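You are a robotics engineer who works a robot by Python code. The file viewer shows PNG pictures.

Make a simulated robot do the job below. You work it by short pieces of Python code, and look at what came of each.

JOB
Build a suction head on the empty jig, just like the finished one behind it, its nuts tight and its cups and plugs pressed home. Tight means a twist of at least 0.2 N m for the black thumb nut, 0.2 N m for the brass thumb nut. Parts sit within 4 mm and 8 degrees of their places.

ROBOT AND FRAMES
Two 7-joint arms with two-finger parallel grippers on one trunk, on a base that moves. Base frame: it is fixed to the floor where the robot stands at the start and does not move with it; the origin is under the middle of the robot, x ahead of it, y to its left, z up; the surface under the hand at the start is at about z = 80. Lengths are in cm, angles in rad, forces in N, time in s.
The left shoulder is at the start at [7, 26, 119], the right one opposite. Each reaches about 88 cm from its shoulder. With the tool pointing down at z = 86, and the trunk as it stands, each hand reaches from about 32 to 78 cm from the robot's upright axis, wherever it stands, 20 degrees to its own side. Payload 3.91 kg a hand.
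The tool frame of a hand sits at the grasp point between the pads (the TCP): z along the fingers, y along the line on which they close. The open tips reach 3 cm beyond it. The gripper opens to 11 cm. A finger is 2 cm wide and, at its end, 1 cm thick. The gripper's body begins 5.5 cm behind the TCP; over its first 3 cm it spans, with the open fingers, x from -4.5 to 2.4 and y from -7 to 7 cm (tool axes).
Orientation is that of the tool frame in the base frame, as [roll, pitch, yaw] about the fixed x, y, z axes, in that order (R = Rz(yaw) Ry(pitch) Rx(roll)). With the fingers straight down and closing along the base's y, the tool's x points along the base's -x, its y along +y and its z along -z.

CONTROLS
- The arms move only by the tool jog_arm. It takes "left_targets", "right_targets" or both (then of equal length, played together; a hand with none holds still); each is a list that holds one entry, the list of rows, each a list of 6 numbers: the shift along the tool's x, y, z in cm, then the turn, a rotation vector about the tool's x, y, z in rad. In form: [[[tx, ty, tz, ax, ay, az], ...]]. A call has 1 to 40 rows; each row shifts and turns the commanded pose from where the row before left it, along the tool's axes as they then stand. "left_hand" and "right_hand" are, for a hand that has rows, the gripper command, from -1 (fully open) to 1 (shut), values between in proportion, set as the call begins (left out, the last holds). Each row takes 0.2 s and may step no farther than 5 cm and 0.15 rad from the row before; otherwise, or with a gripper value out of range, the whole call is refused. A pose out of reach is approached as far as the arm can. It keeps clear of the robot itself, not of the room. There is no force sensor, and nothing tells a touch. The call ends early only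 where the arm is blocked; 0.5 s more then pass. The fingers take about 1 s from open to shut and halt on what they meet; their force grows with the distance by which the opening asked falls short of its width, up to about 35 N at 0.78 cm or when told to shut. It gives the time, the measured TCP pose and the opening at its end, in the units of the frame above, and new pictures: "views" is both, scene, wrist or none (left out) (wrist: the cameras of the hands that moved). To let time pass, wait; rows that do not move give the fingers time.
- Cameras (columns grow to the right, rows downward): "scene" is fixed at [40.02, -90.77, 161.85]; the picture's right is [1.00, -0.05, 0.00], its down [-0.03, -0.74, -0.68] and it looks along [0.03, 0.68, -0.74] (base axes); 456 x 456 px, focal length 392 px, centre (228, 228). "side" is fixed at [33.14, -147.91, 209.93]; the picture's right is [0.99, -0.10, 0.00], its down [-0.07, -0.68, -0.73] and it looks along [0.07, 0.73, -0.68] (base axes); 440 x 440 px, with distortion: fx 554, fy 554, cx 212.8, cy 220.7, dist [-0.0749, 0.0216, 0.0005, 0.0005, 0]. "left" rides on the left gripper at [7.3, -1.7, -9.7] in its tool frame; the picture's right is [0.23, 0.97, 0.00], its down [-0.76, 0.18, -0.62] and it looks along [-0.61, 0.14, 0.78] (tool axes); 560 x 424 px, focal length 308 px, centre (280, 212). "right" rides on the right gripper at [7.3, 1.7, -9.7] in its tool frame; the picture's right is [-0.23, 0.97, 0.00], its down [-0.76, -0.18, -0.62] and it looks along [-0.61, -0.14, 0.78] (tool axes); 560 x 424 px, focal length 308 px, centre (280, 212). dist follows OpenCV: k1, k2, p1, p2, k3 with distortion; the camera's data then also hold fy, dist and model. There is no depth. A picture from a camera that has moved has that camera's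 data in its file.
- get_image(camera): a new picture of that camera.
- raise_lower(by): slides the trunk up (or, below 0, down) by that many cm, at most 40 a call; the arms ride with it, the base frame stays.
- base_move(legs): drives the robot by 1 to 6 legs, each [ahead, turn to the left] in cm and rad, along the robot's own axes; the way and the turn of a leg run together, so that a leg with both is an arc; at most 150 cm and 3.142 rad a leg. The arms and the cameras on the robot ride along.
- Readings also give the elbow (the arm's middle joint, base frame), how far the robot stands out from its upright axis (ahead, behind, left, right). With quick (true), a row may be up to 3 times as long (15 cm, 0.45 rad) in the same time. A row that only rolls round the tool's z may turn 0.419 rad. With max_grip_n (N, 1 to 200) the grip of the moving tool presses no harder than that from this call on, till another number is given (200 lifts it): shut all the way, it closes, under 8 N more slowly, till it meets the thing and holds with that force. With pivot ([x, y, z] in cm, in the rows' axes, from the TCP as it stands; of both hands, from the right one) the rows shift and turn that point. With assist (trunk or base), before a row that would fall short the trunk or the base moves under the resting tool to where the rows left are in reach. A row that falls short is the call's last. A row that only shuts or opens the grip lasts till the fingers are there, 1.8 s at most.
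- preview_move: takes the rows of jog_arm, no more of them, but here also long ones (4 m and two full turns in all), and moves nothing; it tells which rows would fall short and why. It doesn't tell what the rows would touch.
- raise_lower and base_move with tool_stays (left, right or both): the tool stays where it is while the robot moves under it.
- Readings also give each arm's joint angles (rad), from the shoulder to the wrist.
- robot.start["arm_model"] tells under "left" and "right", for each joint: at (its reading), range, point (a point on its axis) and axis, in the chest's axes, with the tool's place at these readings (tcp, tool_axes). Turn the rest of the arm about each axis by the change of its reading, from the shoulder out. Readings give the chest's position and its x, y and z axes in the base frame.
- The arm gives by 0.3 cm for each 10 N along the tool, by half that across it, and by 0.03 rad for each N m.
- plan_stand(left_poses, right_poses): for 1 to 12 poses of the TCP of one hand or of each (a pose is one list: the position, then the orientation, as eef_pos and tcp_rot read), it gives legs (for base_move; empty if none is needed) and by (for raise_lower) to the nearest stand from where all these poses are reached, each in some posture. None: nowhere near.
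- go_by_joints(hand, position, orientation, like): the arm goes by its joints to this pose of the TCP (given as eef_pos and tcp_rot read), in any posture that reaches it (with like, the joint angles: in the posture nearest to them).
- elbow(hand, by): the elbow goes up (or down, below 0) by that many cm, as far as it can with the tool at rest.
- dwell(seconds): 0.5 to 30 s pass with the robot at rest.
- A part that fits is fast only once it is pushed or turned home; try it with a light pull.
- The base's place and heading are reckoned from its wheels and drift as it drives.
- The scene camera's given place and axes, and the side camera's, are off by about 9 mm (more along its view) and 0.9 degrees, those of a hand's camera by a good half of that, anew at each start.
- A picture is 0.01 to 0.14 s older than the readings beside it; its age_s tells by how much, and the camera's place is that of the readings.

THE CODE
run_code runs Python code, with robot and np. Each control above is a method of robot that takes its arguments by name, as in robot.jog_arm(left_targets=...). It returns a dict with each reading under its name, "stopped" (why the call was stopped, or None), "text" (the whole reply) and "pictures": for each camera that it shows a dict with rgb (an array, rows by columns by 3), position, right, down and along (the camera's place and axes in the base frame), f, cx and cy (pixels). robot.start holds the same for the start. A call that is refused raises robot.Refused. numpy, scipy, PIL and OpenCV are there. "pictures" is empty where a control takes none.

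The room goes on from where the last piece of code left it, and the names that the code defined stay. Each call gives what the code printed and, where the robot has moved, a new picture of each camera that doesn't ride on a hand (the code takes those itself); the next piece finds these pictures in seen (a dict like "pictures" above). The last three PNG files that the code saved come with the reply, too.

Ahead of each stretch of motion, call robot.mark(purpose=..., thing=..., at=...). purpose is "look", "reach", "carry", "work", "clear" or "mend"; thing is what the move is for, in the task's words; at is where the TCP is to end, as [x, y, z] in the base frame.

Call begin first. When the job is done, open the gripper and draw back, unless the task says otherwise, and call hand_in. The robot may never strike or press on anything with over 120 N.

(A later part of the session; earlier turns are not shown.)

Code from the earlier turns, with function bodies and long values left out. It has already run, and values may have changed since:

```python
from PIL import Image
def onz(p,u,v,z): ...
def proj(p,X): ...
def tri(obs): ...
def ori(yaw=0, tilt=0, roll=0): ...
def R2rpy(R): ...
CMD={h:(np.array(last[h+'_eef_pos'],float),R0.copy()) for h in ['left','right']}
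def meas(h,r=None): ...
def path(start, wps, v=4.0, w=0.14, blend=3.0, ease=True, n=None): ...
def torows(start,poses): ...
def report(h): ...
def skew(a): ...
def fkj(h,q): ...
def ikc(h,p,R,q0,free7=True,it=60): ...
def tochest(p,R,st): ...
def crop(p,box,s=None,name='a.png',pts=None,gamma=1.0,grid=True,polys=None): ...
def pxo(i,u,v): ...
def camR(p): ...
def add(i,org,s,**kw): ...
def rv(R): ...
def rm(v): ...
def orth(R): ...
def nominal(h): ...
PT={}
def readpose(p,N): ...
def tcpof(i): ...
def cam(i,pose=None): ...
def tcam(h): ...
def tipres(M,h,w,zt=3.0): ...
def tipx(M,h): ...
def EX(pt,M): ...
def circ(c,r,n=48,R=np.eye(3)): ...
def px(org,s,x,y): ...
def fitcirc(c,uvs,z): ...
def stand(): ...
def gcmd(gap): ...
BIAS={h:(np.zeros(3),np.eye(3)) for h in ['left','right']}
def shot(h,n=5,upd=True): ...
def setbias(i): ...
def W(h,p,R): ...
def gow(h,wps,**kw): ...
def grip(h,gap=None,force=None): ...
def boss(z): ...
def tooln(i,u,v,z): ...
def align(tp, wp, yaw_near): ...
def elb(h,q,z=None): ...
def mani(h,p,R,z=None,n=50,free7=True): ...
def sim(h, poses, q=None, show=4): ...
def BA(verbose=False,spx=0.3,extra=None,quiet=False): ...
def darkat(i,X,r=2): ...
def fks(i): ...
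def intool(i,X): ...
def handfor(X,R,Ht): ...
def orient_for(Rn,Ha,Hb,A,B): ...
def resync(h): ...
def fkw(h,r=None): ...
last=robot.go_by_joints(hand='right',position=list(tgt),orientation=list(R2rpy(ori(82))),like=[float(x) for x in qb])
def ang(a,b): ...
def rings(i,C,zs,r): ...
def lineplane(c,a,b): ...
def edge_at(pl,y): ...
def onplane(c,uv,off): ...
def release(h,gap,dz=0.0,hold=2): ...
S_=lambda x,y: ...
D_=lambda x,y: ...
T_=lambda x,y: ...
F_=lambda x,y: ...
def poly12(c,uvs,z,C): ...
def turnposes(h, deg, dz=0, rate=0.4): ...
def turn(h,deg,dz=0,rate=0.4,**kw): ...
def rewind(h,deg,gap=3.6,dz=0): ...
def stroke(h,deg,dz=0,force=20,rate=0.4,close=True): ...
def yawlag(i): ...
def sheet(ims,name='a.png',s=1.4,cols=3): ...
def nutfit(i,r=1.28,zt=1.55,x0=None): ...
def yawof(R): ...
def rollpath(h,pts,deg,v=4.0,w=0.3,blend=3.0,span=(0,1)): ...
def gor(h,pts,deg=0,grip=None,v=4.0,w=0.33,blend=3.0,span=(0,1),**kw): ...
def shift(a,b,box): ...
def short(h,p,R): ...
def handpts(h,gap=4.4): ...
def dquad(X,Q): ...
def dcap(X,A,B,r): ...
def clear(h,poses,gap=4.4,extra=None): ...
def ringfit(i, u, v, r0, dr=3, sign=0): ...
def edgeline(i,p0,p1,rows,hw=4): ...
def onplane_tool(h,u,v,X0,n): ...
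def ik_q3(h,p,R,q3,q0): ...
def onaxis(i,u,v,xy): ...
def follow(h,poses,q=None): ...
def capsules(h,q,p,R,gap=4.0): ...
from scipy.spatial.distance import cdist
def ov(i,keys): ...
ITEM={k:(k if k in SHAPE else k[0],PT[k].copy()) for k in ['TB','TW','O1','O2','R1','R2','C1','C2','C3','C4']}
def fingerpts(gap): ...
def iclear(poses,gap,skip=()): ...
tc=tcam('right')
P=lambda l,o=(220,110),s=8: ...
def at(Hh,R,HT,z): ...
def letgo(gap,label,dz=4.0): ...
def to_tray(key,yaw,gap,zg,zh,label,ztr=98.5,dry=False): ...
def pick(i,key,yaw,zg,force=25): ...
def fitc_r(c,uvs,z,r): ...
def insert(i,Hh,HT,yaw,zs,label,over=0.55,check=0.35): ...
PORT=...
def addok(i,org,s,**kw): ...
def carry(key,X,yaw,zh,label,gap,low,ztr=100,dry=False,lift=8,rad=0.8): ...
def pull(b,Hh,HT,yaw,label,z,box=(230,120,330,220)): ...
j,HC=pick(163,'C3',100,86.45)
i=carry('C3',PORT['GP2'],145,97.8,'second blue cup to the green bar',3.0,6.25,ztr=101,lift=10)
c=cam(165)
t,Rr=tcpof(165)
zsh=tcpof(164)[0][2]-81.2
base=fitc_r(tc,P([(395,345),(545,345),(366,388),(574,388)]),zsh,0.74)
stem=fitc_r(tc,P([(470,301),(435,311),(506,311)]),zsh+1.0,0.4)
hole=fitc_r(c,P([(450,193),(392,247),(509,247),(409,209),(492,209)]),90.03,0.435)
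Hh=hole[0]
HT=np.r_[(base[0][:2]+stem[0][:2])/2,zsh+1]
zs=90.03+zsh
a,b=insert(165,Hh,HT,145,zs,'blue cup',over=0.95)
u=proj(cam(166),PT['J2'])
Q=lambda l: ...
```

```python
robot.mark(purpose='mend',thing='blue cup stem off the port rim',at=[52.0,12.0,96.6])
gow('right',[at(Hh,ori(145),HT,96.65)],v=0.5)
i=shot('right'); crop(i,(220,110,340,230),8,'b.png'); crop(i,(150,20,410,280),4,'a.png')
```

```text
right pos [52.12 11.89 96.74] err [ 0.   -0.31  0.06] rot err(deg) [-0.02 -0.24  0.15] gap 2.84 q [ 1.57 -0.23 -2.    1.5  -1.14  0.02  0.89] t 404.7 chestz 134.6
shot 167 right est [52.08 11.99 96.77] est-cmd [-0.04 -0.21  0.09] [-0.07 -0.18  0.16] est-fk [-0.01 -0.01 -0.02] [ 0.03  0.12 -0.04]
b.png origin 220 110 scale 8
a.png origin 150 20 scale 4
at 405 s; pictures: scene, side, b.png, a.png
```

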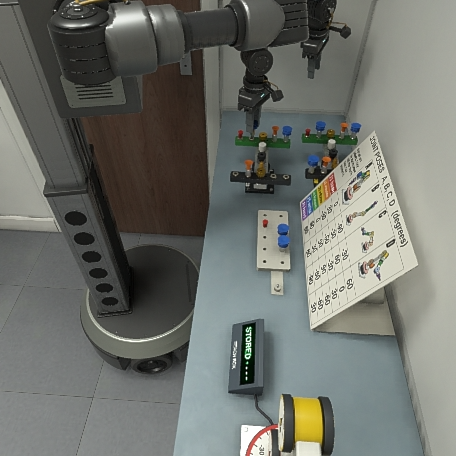

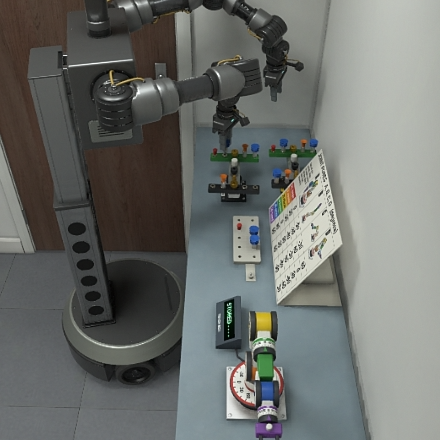

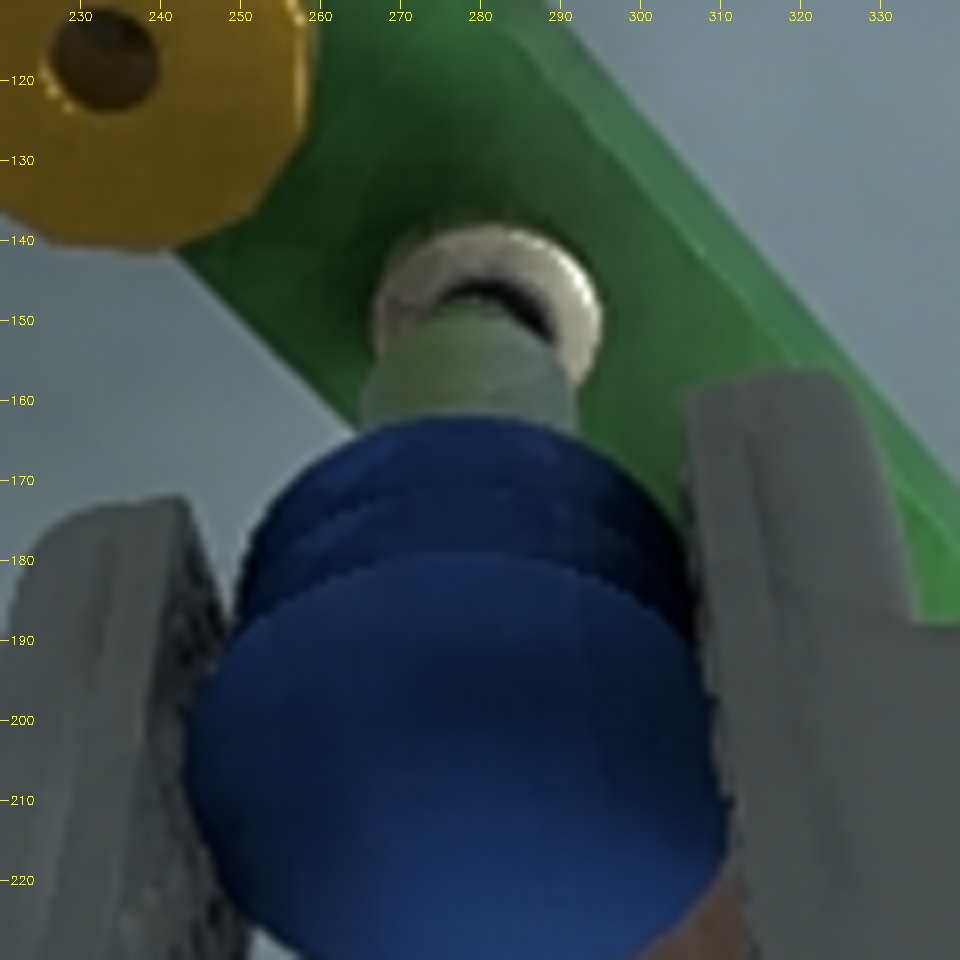

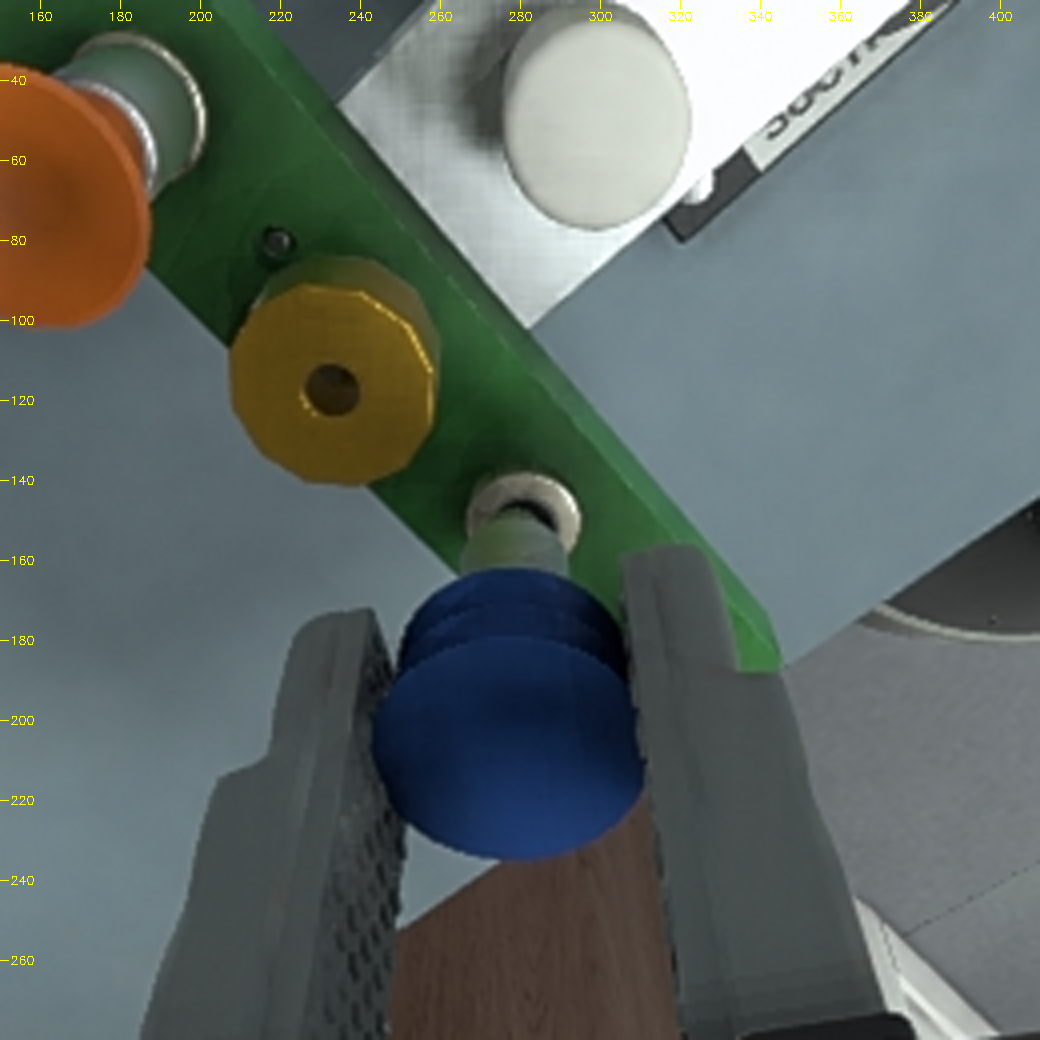

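```python
c=cam(167); t,Rr=tcpof(167)
hole=fitc_r(c,P([(487,279),(445,293),(529,293),(553,325)]),90.03,0.435); print('hole',hole)
ring=fitc_r(c,P([(487,223),(371,325),(602,322),(408,250),(568,250)]),89.95,0.873); print('ring',ring)
ring0=fitc_r(cam(165),P([(450,139),(339,242),(561,240),(372,167),(528,167)]),89.95,0.873); print('ring at hover',ring0)
print('stem',t+Rr@HT, 'in tool',intool(167,hole[0]),intool(167,ring[0]),HT)
print('nut',onz(c,*px((150,20),4,333,390),91.72))
```

```text
hole (array([51.79, 12.03, 90.03]), np.float64(0.028))
ring (array([51.79, 12.08, 89.95]), np.float64(0.015))
ring at hover (array([51.93, 12.08, 89.95]), np.float64(0.023))
stem [51.99 12.03 90.57] in tool [-0.27  0.13  6.74] [-0.3   0.09  6.82] [-0.1   0.02  6.2 ]
nut [55.4  11.61 91.72]
at 405 s; pictures: none, as the robot has not moved
```

```python
Hh=np.array([51.79,12.05,90.03])
def insert(i,Hh,HT,yaw,zs,label,over=0.55,check=0.35):
    setbias(i); Rp=ori(yaw); z0=tcpof(i)[0][2]
    robot.mark(purpose='carry',thing=label+' into its port',at=[round(Hh[0],1),round(Hh[1],1),round(zs,1)])
    gow('right',[at(Hh,Rp,HT,min(z0-0.05,zs+1.8)),at(Hh,Rp,HT,zs+check)],v=0.25,blend=0.1)
    a=shot('right'); e=tcpof(a)[0][2]-(zs+check); print('entry error %.2f'%e)
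    if e>0.25: crop(a,(180,60,380,260),5,'a.png'); return a,None
    if over is None: crop(a,(180,60,380,260),5,'a.png'); return a,a
    robot.mark(purpose='work',thing='press the '+label+' home',at=[round(Hh[0],1),round(Hh[1],1),round(zs,1)])
    gow('right',[at(Hh,Rp,HT,zs-over)],v=0.3)
    b=shot('right'); print('stop at',tcpof(b)[0][2].round(2),'expected',round(zs,2),'force N',round((tcpof(b)[0][2]-(zs-over))/0.03))
    crop(b,(150,20,410,280),4,'a.png'); return a,b
a,b=insert(167,Hh,HT,145,zs,'blue cup',over=0.95)
if b:
    k=pull(b,Hh,HT,145,'blue cup',zs+0.25)
    Image.fromarray(np.hstack([crop(j,(256,138,300,162),12,None,grid=False,gamma=0.8) for j in (b,k)])).save('c.png')
```

```text
right pos [51.89 12.04 95.6 ] err [-0.03 -0.17  0.1 ] rot err(deg) [-0.16 -0.05  0.27] gap 2.84 q [ 1.54 -0.24 -2.02  1.48 -1.13  0.01  0.87] t 406.7 chestz 134.6
shot 168 right est [51.88 12.   95.61] est-cmd [-0.04 -0.22  0.12] [-0.13 -0.12  0.26] est-fk [ 0.16 -0.07  0.09] [ 0.   -0.05 -0.07]
entry error 0.03
right pos [51.69 12.37 94.72] err [-0.23  0.16  0.52] rot err(deg) [-0.13 -0.21  0.27] gap 2.85 q [ 1.55 -0.25 -2.05  1.47 -1.1   0.02  0.88] t 408.4 chestz 134.15
shot 169 right est [51.75 12.33 94.81] est-cmd [-0.18  0.12  0.62] [-0.11 -0.32  0.21] est-fk [-0.04  0.05  0.02] [-0.03 -0.07 -0.11]
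stop at 94.81 expected 95.23 force N 18
a.png origin 150 20 scale 4
right pos [52.01 11.91 95.28] err [ 0.09 -0.3  -0.12] rot err(deg) [ 0.24 -0.4   0.33] gap 2.84 q [ 1.56 -0.23 -2.04  1.5  -1.1   0.02  0.89] t 409.6 chestz 134.02
shot 170 right est [52.08 11.9  95.31] est-cmd [ 0.16 -0.31 -0.09] [ 0.31 -0.42  0.28] est-fk [ 0.26 -0.08  0.12] [-0.03 -0.1  -0.09]
rose 0.5 to 95.31 asked 95.48
at 410 s; pictures: scene, side, a.png, b.png, c.png
```

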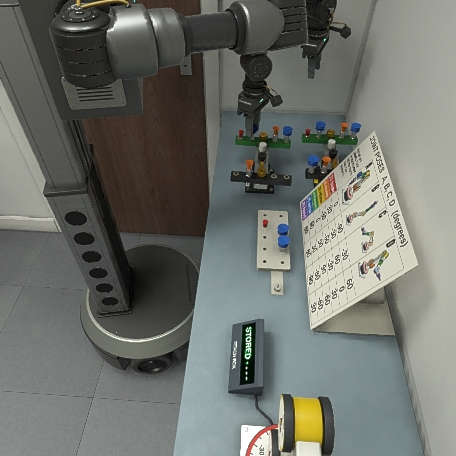

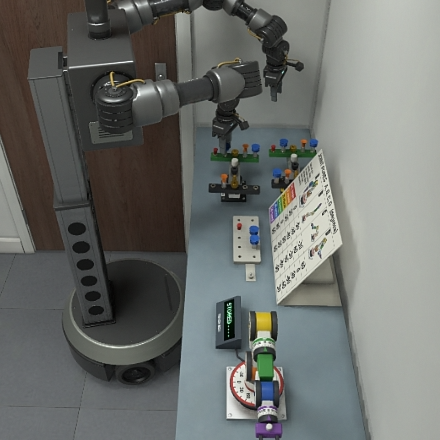

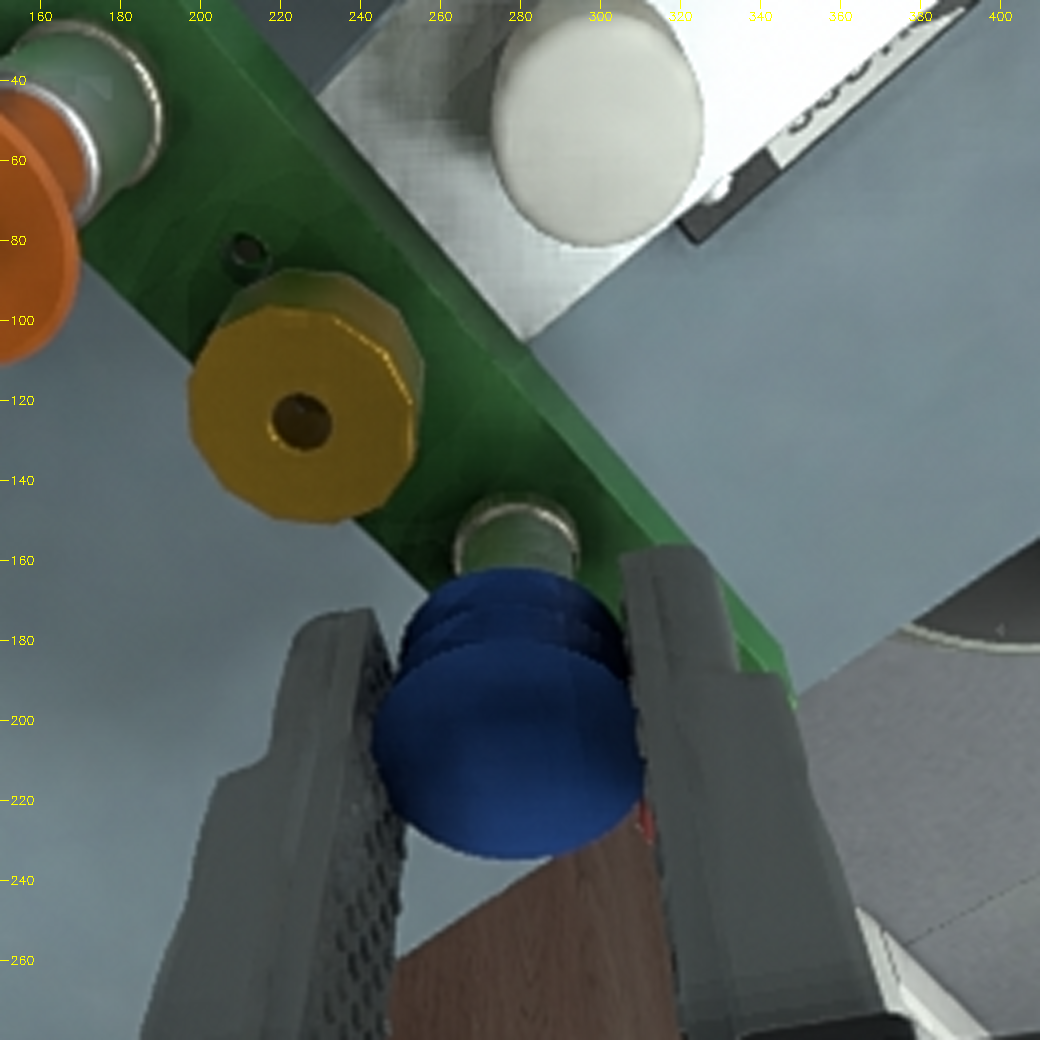

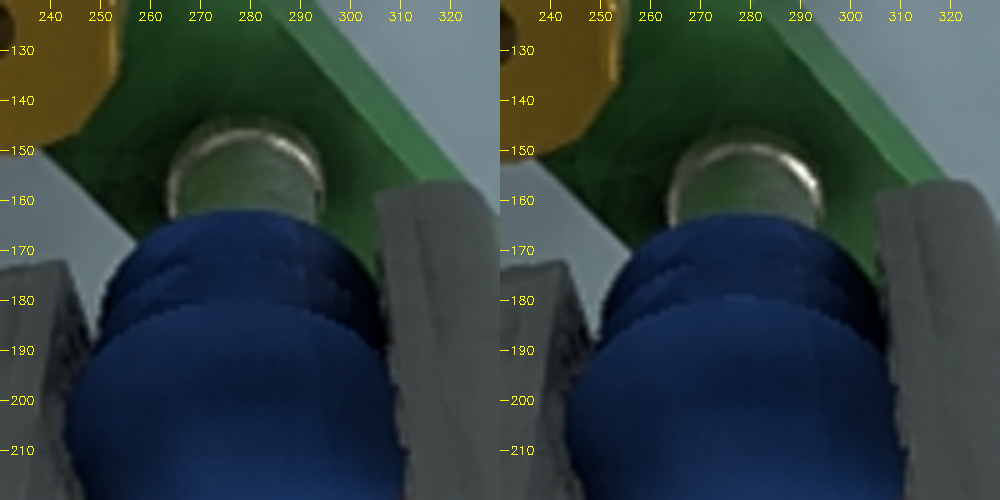

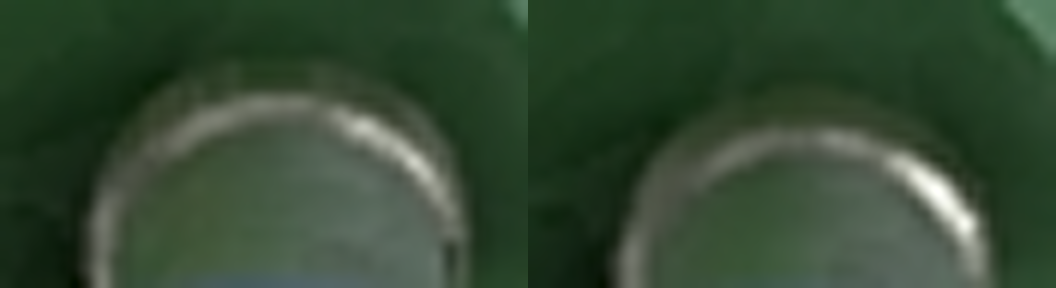

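```python
ITEM['C3']=('C',np.array([51.9,12.05,94.22]))
j=letgo(4.0,'second blue cup',dz=3.6); crop(j,(150,20,410,280),4,'b.png')
def play2(pl,pr,gl=None,gr=None,**kw):
    global last
    n=max(len(pl),len(pr)); pl=pl+[pl[-1]]*(n-len(pl)); pr=pr+[pr[-1]]*(n-len(pr)); assert n<=40
    a=dict(left_targets=[torows(CMD['left'],pl)],right_targets=[torows(CMD['right'],pr)])
    if gl is not None: a['left_hand']=float(gl)
    if gr is not None: a['right_hand']=float(gr)
    last=robot.jog_arm(**a,**kw); CMD['left']=pl[-1]; CMD['right']=pr[-1]
    if last['stopped']:
        print('STOPPED',last['stopped']); print(last['text']); CMD['left']=meas('left'); CMD['right']=meas('right'); raise RuntimeError('stopped')
    report('left'); report('right'); return last
T=PT['R1']; Rg=ori(110); p,R=CMD['right']
BIAS['right']=(np.array([0.14,-0.25,0.15]),np.eye(3)); BIAS['left']=(np.array([0.03,0.03,0.3]),np.eye(3))
pr=path(CMD['right'],[(np.array([p[0]+0.3,p[1]-2,100]),R),W('right',(T[0],T[1]+3,99.5),Rg),W('right',(T[0],T[1],91),Rg),W('right',(T[0],T[1],89.3),Rg)],v=3.6,w=0.147)
RL=ori(172)
pl=[CMD['left']]*3+path(CMD['left'],[W('left',(60,21,102),rm(np.radians([4,-3,0]))@ori(163)),W('left',(48.45,12.6,100.5),RL),W('left',(48.45,12.6,96.2),RL)],v=3.0,w=0.14)
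clear('right',pr,2.6); iclear(pr,2.6); dn=[(np.array([T[0],T[1],z]),Rg) for z in np.linspace(89.3,84.8,10)]; iclear(dn,2.6)
clear('left',pl,4.0); iclear(pl,1.0); iclear([(np.array([48.45,12.6,94.6]),RL)],0.0)
ol=follow('left',pl); orr=follow('right',pr); print('elbow y',max(elb('left',q)[3][1] for q,e in ol),ol[-1],orr[-1])
n=max(len(pl),len(pr)); ds=[]
for m in range(n):
    a_=min(m,len(pl)-1); b_=min(m,len(pr)-1)
    A=capsules('left',ol[a_][0],*pl[a_]); B=capsules('right',orr[b_][0],*pr[b_]); ds.append((cdist(A[:,:3],B[:,:3])-A[:,3:4]-B[:,3][None]).min())
print(np.round(ds,1))
for key,yw in (('KP3',150),('KP4',160)):
    X=np.r_[PORT[key],95]; o=follow('right',path(pr[-1],[(X+[0,0,5],ori(yw)),(X,ori(yw))]),orr[-1][0]); B=capsules('right',o[-1][0],X,ori(yw)); print(key,(cdist(A[:,:3],B[:,:3])-A[:,3:4]-B[:,3][None]).min())
```

```text
shot 171 right est [51.88 12.02 99.06] est-cmd [-0.05 -0.19  0.07] [-0.21 -0.38  0.22] est-fk [ 0.05 -0.03  0.12] [-0.02  0.01 -0.06]
b.png origin 150 20 scale 4
{}
items {}
items {'R1': (0.5, 9)}
{}
items {'R2': (1.05, 16), 'C3': (0.98, 15)}
items {'R2': (-0.15, 0), 'C3': (0.91, 0), 'bGP1': (1.55, 0)}
elbow y 38.38697646819898 (array([ 1.57,  0.13, -2.04,  1.98, -1.14, -0.18, -0.01]), np.float64(3.576468292819982e-05)) (array([ 1.44,  0.52, -2.12,  1.93, -1.03, -0.31,  1.11]), np.float64(3.644443146135071e-05))
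[ 9.1 10.6 13.2 14.9 16.1 17.2 18.5 20.1 21.2 21.6 21.1 19.9 18.4 17.  16.4 16.4 16.5]
KP3 7.224355990649453
KP4 9.073078141507324
at 411 s; pictures: scene, side, b.png
```

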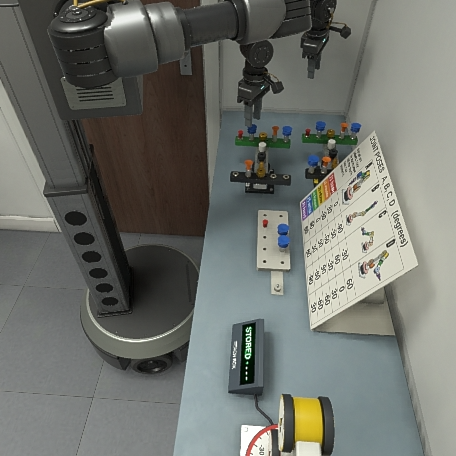

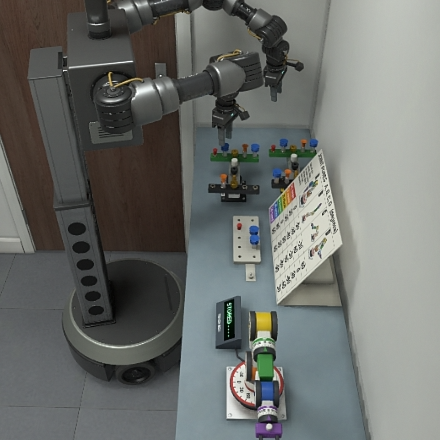

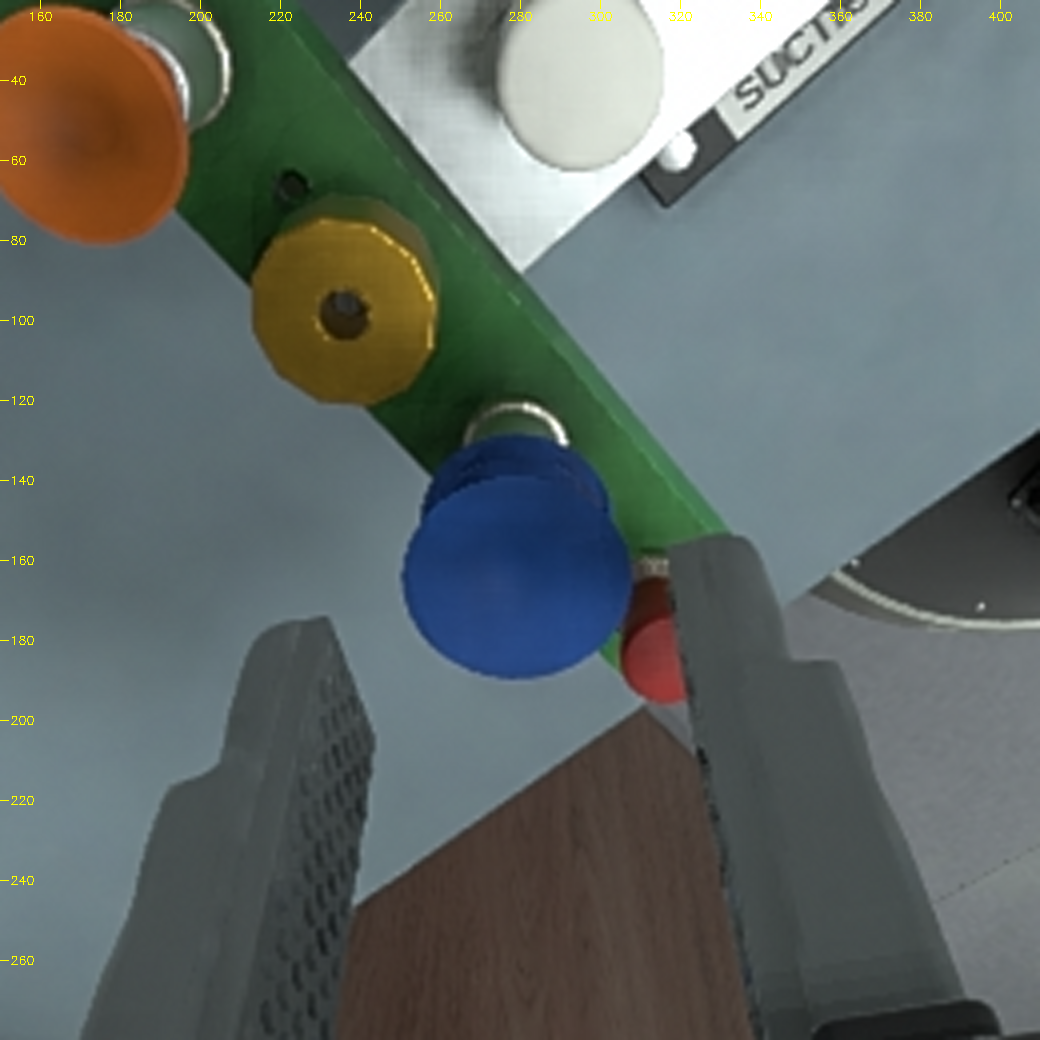

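```python
print(last['left_elbow'], elb('left',np.array(last['left_joint angles']))[3])
for mid in ([(66,22,102.5),[7,-5,0],158],[(65,19,102),[6,-4,0],160]):
    pl=[CMD['left']]*3+path(CMD['left'],[W('left',mid[0],rm(np.radians(mid[1]))@ori(mid[2])),W('left',(48.3,12.7,100.8),RL),W('left',(48.35,12.6,96.2),RL)],v=3.0,w=0.14)
    ol=follow('left',pl); print([round(elb('left',q)[3][1],1) for q,e in ol])
    n=max(len(pl),len(pr)); ds=[]
    for m in range(n):
        a_=min(m,len(pl)-1); b_=min(m,len(pr)-1)
        A=capsules('left',ol[a_][0],*pl[a_]); B=capsules('right',orr[b_][0],*pr[b_]); ds.append((cdist(A[:,:3],B[:,:3])-A[:,3:4]-B[:,3][None]).min())
    print(np.round(ds,1)); clear('left',pl,4.0); iclear(pl,1.0)
```

```text
[50.33, 37.13, 140.13] [ 50.05  36.8  140.06]
[np.float64(36.6), np.float64(36.6), np.float64(36.6), np.float64(36.6), np.float64(36.5), np.float64(36.2), np.float64(35.8), np.float64(35.6), np.float64(35.8), np.float64(36.0), np.float64(36.0), np.float64(35.7), np.float64(35.2), np.float64(34.5), np.float64(33.8), np.float64(33.6), np.float64(33.5)]
[ 9.1 10.6 13.2 14.7 15.5 16.  16.6 17.8 19.1 19.8 20.  19.1 17.9 16.9 16.5 16.5 16.5]
{}
items {'R2': (1.05, 16), 'C3': (1.08, 16)}
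[np.float64(36.6), np.float64(36.6), np.float64(36.6), np.float64(36.5), np.float64(36.3), np.float64(35.8), np.float64(35.2), np.float64(34.5), np.float64(34.0), np.float64(34.3), np.float64(34.7), np.float64(35.0), np.float64(35.0), np.float64(34.8), np.float64(34.3), np.float64(33.9), np.float64(33.7), np.float64(33.6)]
[ 9.1 10.6 13.2 14.7 15.6 16.2 16.9 17.7 18.3 18.9 19.7 19.1 18.1 17.3 16.7 16.5 16.5 16.5]
{}
items {'R2': (1.05, 17), 'C3': (1.08, 17)}
at 411 s; pictures: none, as the robot has not moved
```

```python
mid=[(66,22,102.5),[7,-5,0],158]
pl=[CMD['left']]*3+path(CMD['left'],[W('left',mid[0],rm(np.radians(mid[1]))@ori(mid[2])),W('left',(48.3,12.7,100.8),RL),W('left',(48.35,12.6,96.2),RL)],v=3.0,w=0.14)
robot.mark(purpose='reach',thing='second red plug in the tray (right hand); top of the loose red plug (left hand)',at=[53.9,-17.5,84.8])
play2(pl,pr,gl=1.0,gr=gcmd(2.6))
i=shot('right'); crop(i,(150,40,410,300),4,'a.png',polys=ov(i,['R1']))
c=cam(i); print({k:((proj(c,PT[k])-[150,40])*4).round(0) for k in ('C2','R1','J1','J3')})
il=shot('left'); crop(il,(150,20,410,280),4,'b.png',polys=[proj(cam(il),circ([48.45,12.6,91.82],0.8))])
print(last['left_elbow'])
```

```text
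left pos [48.35 12.42 96.42] err [ 0.03 -0.15  0.52] rot err(deg) [ 0.19  0.26 -0.02] gap 0.02 q [ 1.55  0.13 -2.    1.98 -1.18 -0.18 -0.01] t 415.0 chestz 134.36
right pos [ 53.83 -17.58  89.35] err [ 0.09 -0.32  0.2 ] rot err(deg) [-0.36 -0.17  0.33] gap 2.56 q [ 1.44  0.52 -2.13  1.93 -1.02 -0.32  1.1 ] t 415.0 chestz 134.36
shot 172 right est [ 53.9  -17.62  89.35] est-cmd [ 0.16 -0.36  0.2 ] [-0.26 -0.19  0.35] est-fk [ 0.11 -0.1   0.02] [-0.02  0.01  0.04]
a.png origin 150 40 scale 4
{'C2': array([176., 108.]), 'R1': array([515., 455.]), 'J1': array([ 579., 1036.]), 'J3': array([279., 992.])}
shot 173 left est [48.37 12.49 96.35] est-cmd [ 0.05 -0.08  0.45] [ 0.15  0.3  -0.06] est-fk [ 0.12  0.01 -0.11] [-0.02  0.02  0.08]
b.png origin 150 20 scale 4
[51.24, 33.69, 132.3]
at 415 s; pictures: scene, side, a.png, b.png
```

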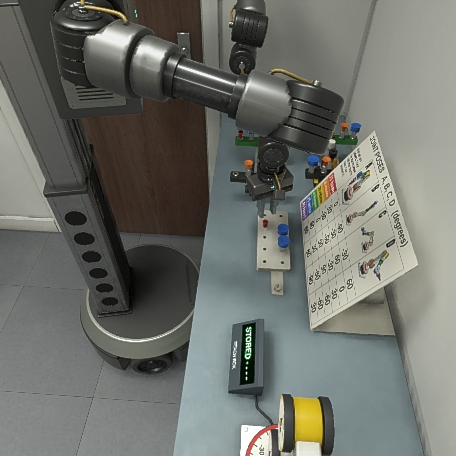

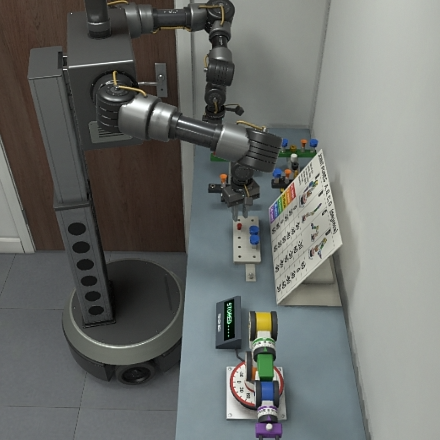

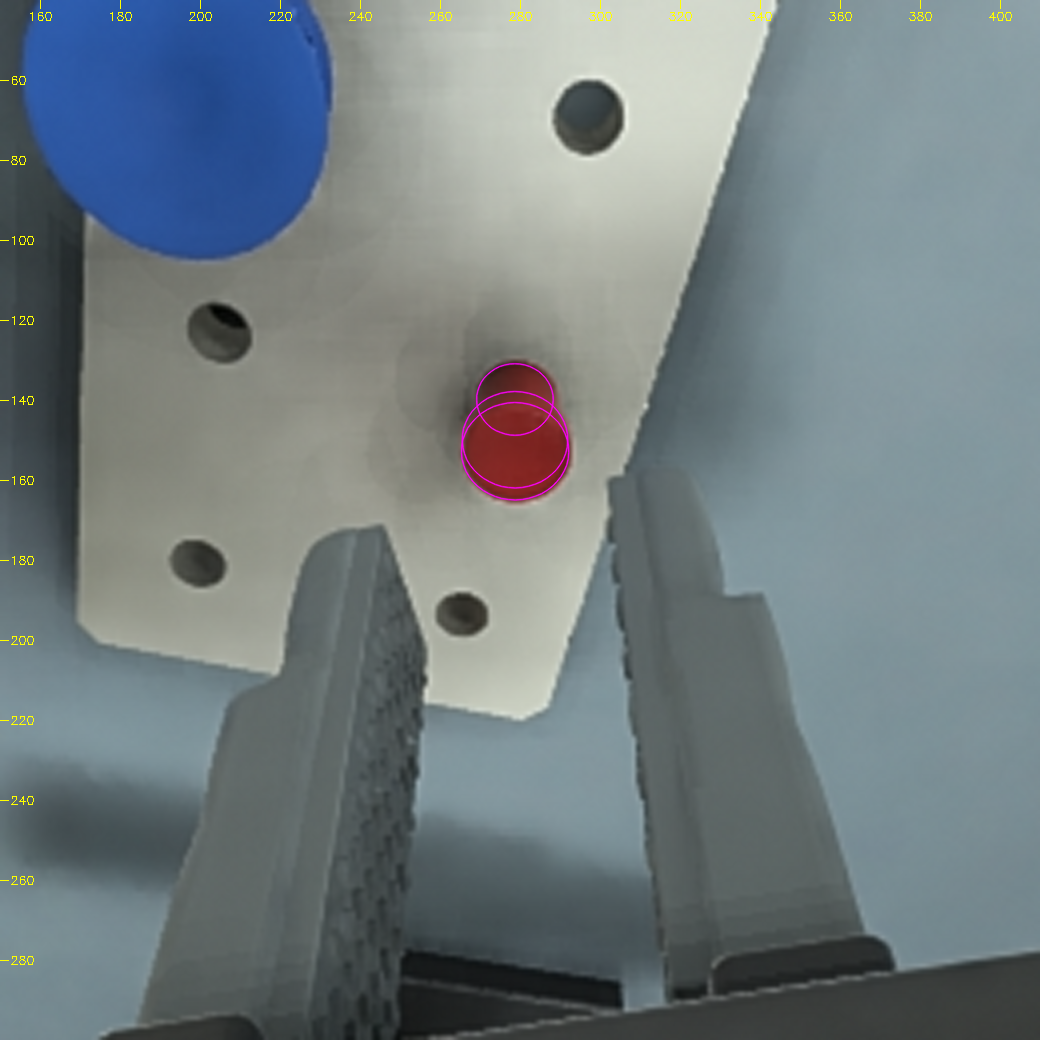

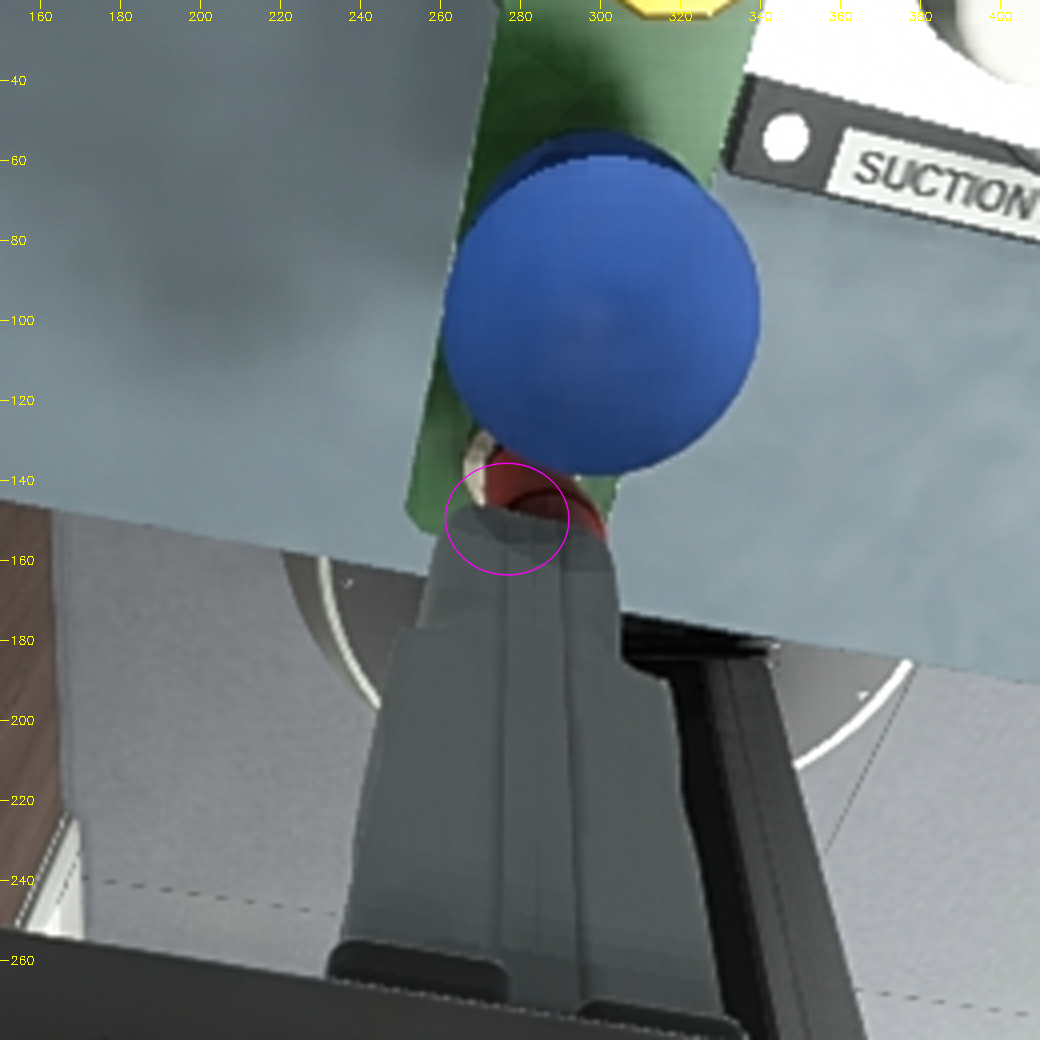

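```python
G1=np.array([48.4,12.6])
def pl_(j): return [proj(cam(j),circ([G1[0],G1[1],z],r)) for z,r in ((91.82,0.82),(89.95,0.873))]
crop(173,(250,115,320,175),14,'a.png',polys=pl_(173),gamma=0.7)
crop(171,(285,145,345,205),14,'b.png',polys=pl_(171),gamma=0.7)
s_=shot('scene'); crop(s_,(225,115,275,155),20,'c.png')
print((proj(cam(173),PT['J2'])-[150,20])*4)
```

```text
a.png origin 250 115 scale 14
b.png origin 285 145 scale 14
shot 174 scene
c.png origin 225 115 scale 20
[784.55 133.8 ]
at 415 s; pictures: a.png, b.png, c.png
```

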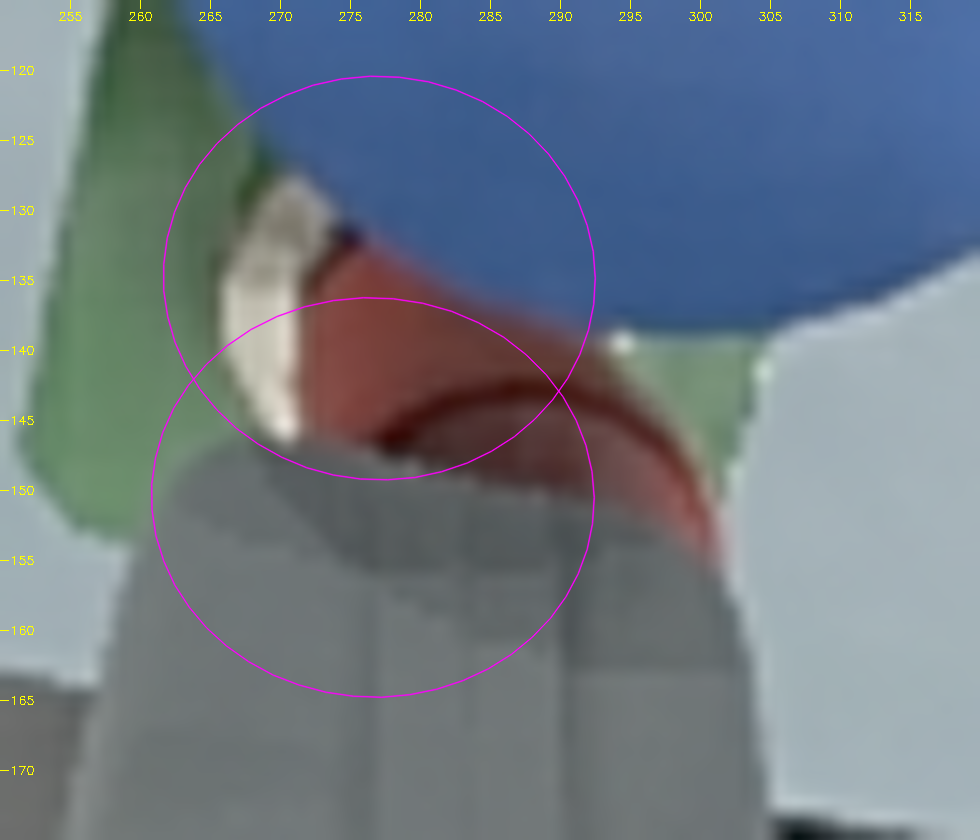

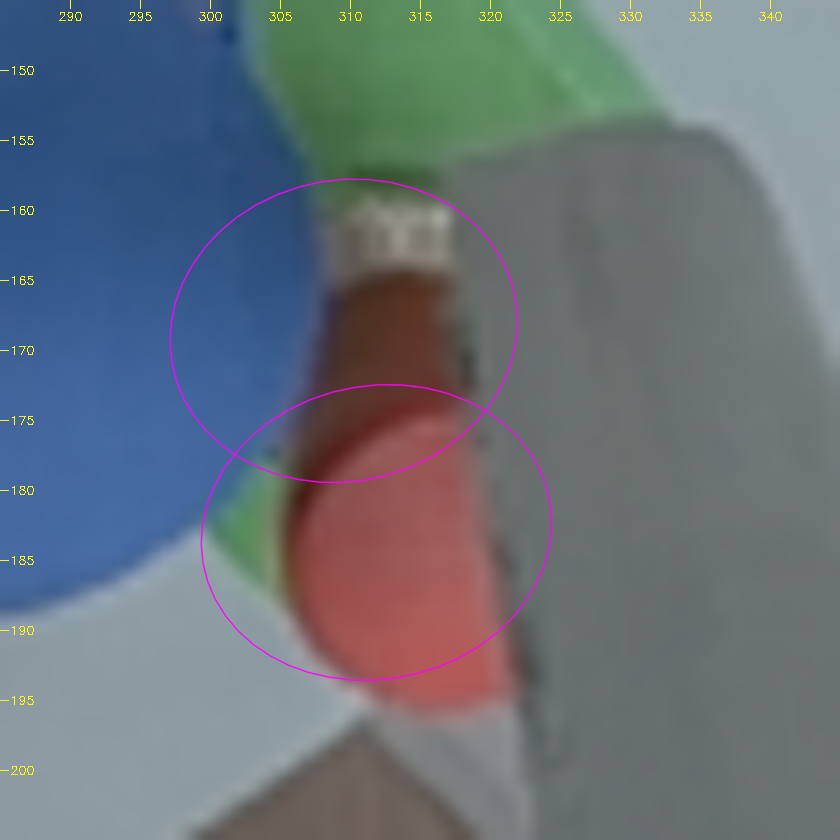

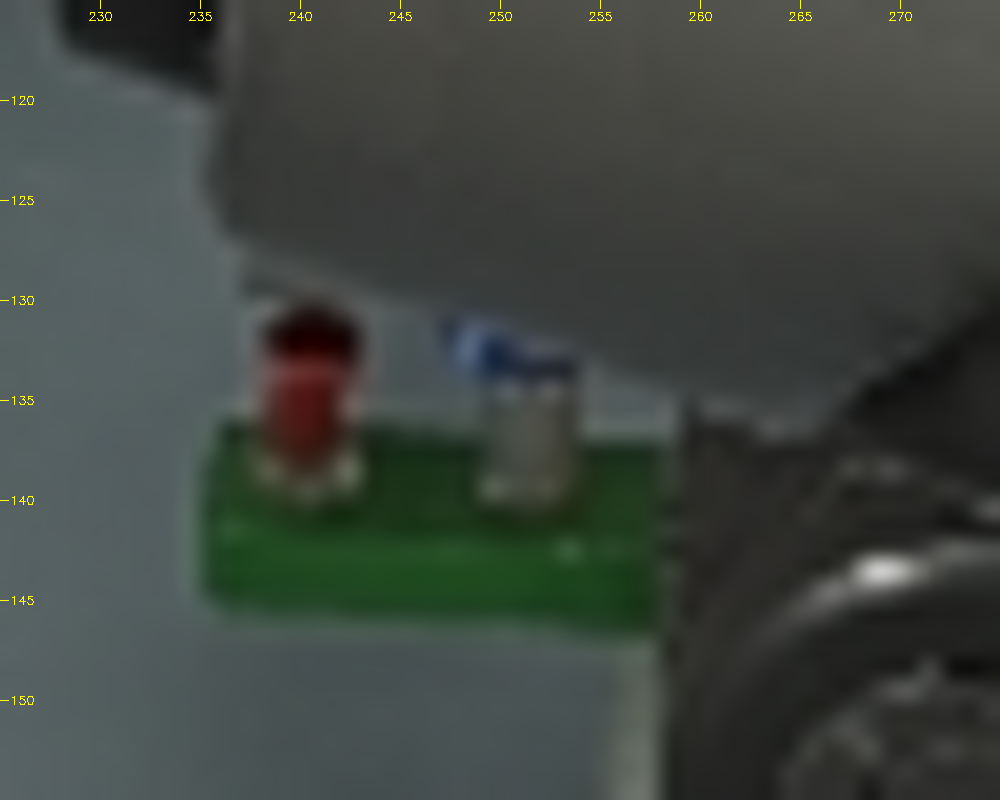

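```python
addok(173,(150,20),4,J2=(786,137))
print(tri([(cam(173),286.5,156.5),(cam(171),317.8,185.4)]))
c=cam(173); Q=lambda l:[px((250,115),14,*a) for a in l]
print('ring',fitc_r(c,Q([(221,300),(235,230),(240,385),(285,178),(280,437)]),89.95,0.873))
for z in (91.8,92.0,92.2): print(z,fitc_r(c,Q([(530,382),(385,432),(660,420),(718,540)]),z,0.82))
print('cup top',fitcirc(c,[px((150,20),4,*a) for a in [(602,154),(443,315),(602,475),(761,315),(490,203),(714,427)]],94.22))
c=cam(171); print('cup top',fitcirc(c,[px((150,20),4,*a) for a in [(517,476),(402,578),(517,680),(632,578)]],94.22),'nut',onz(c,*px((150,20),4,344,314),91.72))
print(tcpof(173)[0])
```

```text
rms px 0.18
 big 101 KP2 [-0.08  1.  ]
 big 102 KP2 [0.04 1.07]
(array([48.52, 12.13, 92.63]), [0.08, 0.08])
ring (array([48.33, 12.37, 89.95]), np.float64(0.028))
91.8 (array([48.15, 12.06, 91.8 ]), np.float64(0.041))
92.0 (array([48.24, 12.08, 92.  ]), np.float64(0.044))
92.2 (array([48.34, 12.1 , 92.2 ]), np.float64(0.046))
cup top (array([51.9 , 11.97, 94.22]), np.float64(1.5491016799122725), np.float64(0.013755773181407971))
cup top (array([51.77, 12.07, 94.22]), np.float64(1.5595477075496207), np.float64(0.005036780820383946)) nut [55.4  11.57 91.72]
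[48.41 12.51 96.34]
at 415 s; pictures: none, as the robot has not moved
```

```python
s2=shot('scene',n=12)
c=cam(s2)
Image.fromarray(np.hstack([crop(s2,(230,124,252,146),24,None,polys=[proj(c,circ([48.33,12.45,z],r)) for z,r in ((91.82,0.82),(89.95,0.873))]),crop(s2,(296,122,318,144),24,None,polys=[proj(c,circ([69.79,13.2,z],r)) for z,r in ((91.82,0.82),(89.95,0.873))])])).save('a.png')
s3=shot('side',n=12); c=cam(s3); u=proj(c,np.array([48.33,12.45,91])); u2=proj(c,np.array([69.79,13.2,91])); print(u,u2)
Image.fromarray(np.hstack([crop(s3,(u[0]-11,u[1]-11,u[0]+11,u[1]+11),24,None,polys=[proj(c,circ([48.33,12.45,z],r)) for z,r in ((91.82,0.82),(89.95,0.873))]),crop(s3,(u2[0]-11,u2[1]-11,u2[0]+11,u2[1]+11),24,None,polys=[proj(c,circ([69.79,13.2,z],r)) for z,r in ((91.82,0.82),(89.95,0.873))])])).save('b.png')
```

```text
shot 175 scene
shot 176 side
[214.48 152.57] [273.04 148.27]
at 415 s; pictures: a.png, b.png
```

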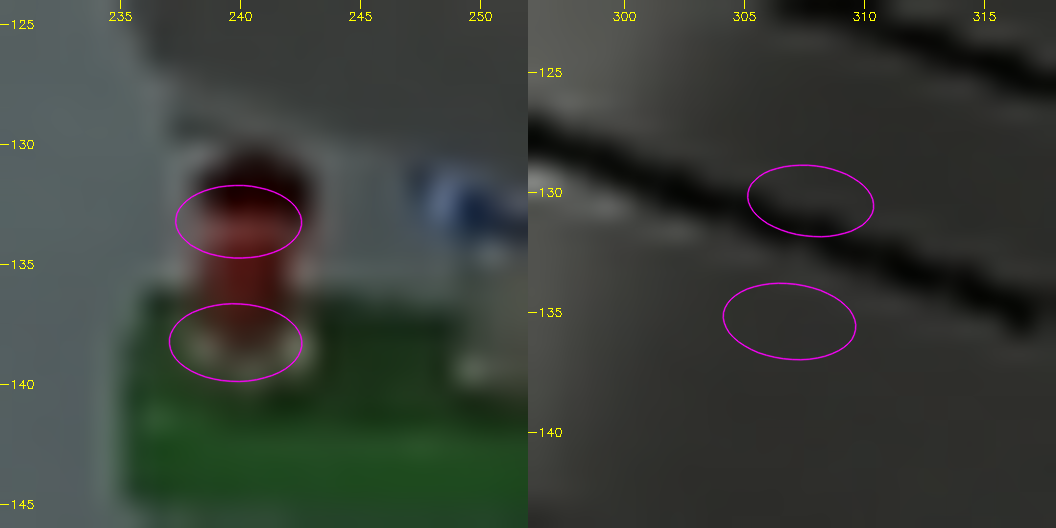

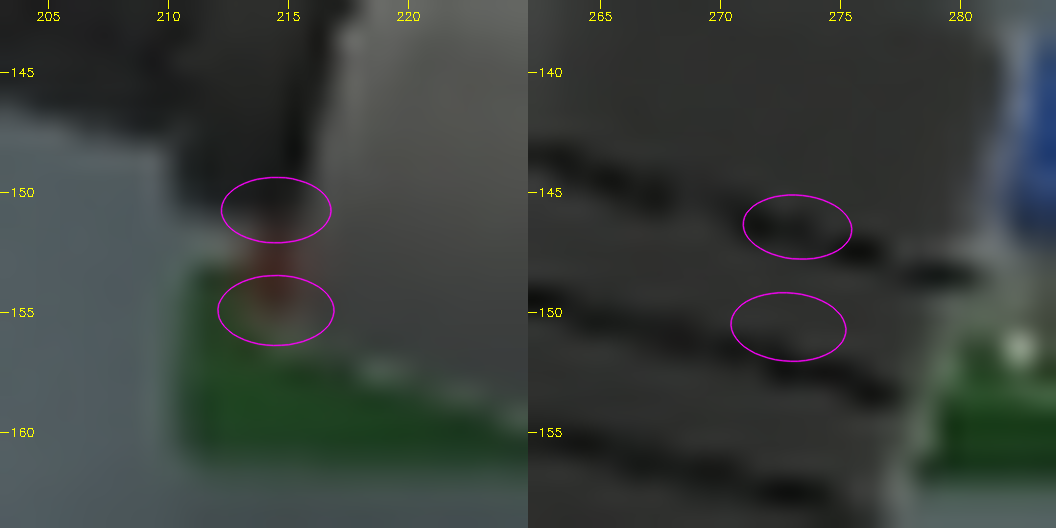

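```python
addok(172,(150,40),4,R1=(517,453)); setbias(172); setbias(173)
T=PT['R1']; XL=np.array([48.4,12.36,94.3])
pr=path(CMD['right'],[W('right',(T[0],T[1],84.8),Rg)],v=1.3)
pl=[CMD['left']]*3+path(CMD['left'],[W('left',XL,RL)],v=0.7)
iclear([(XL,RL)],3.0,skip=('R2',))
robot.mark(purpose='reach',thing='second red plug (right hand); head of the loose red plug (left hand)',at=[53.9,-17.5,84.8])
play2(pl,pr,gl=gcmd(3.0),gr=gcmd(2.6))
il=shot('left'); crop(il,(220,110,340,230),8,'b.png',gamma=0.8)
```

```text
rms px 0.18
 big 101 KP2 [-0.08  1.  ]
 big 102 KP2 [0.05 1.07]
items {'C3': (1.26, 0), 'bGP1': (1.25, 0), 'bGP2': (1.53, 0)}
left pos [48.34 12.23 94.26] err [ 0.03 -0.19  0.4 ] rot err(deg) [0.44 0.02 0.33] gap 2.99 q [ 1.51  0.13 -2.03  1.95 -1.16 -0.22 -0.02] t 416.8 chestz 134.35
right pos [ 53.93 -17.43  84.58] err [ 0.24 -0.26 -0.01] rot err(deg) [-0.39 -0.33  0.28] gap 2.56 q [ 1.34  0.5  -2.13  1.81 -0.95 -0.35  1.02] t 416.8 chestz 134.35
shot 177 left est [48.35 12.3  94.29] est-cmd [ 0.04 -0.12  0.43] [0.46 0.1  0.31] est-fk [ 0.16 -0.1  -0.09] [ 0.08 -0.06 -0.1 ]
b.png origin 220 110 scale 8
at 417 s; pictures: scene, side, b.png
```

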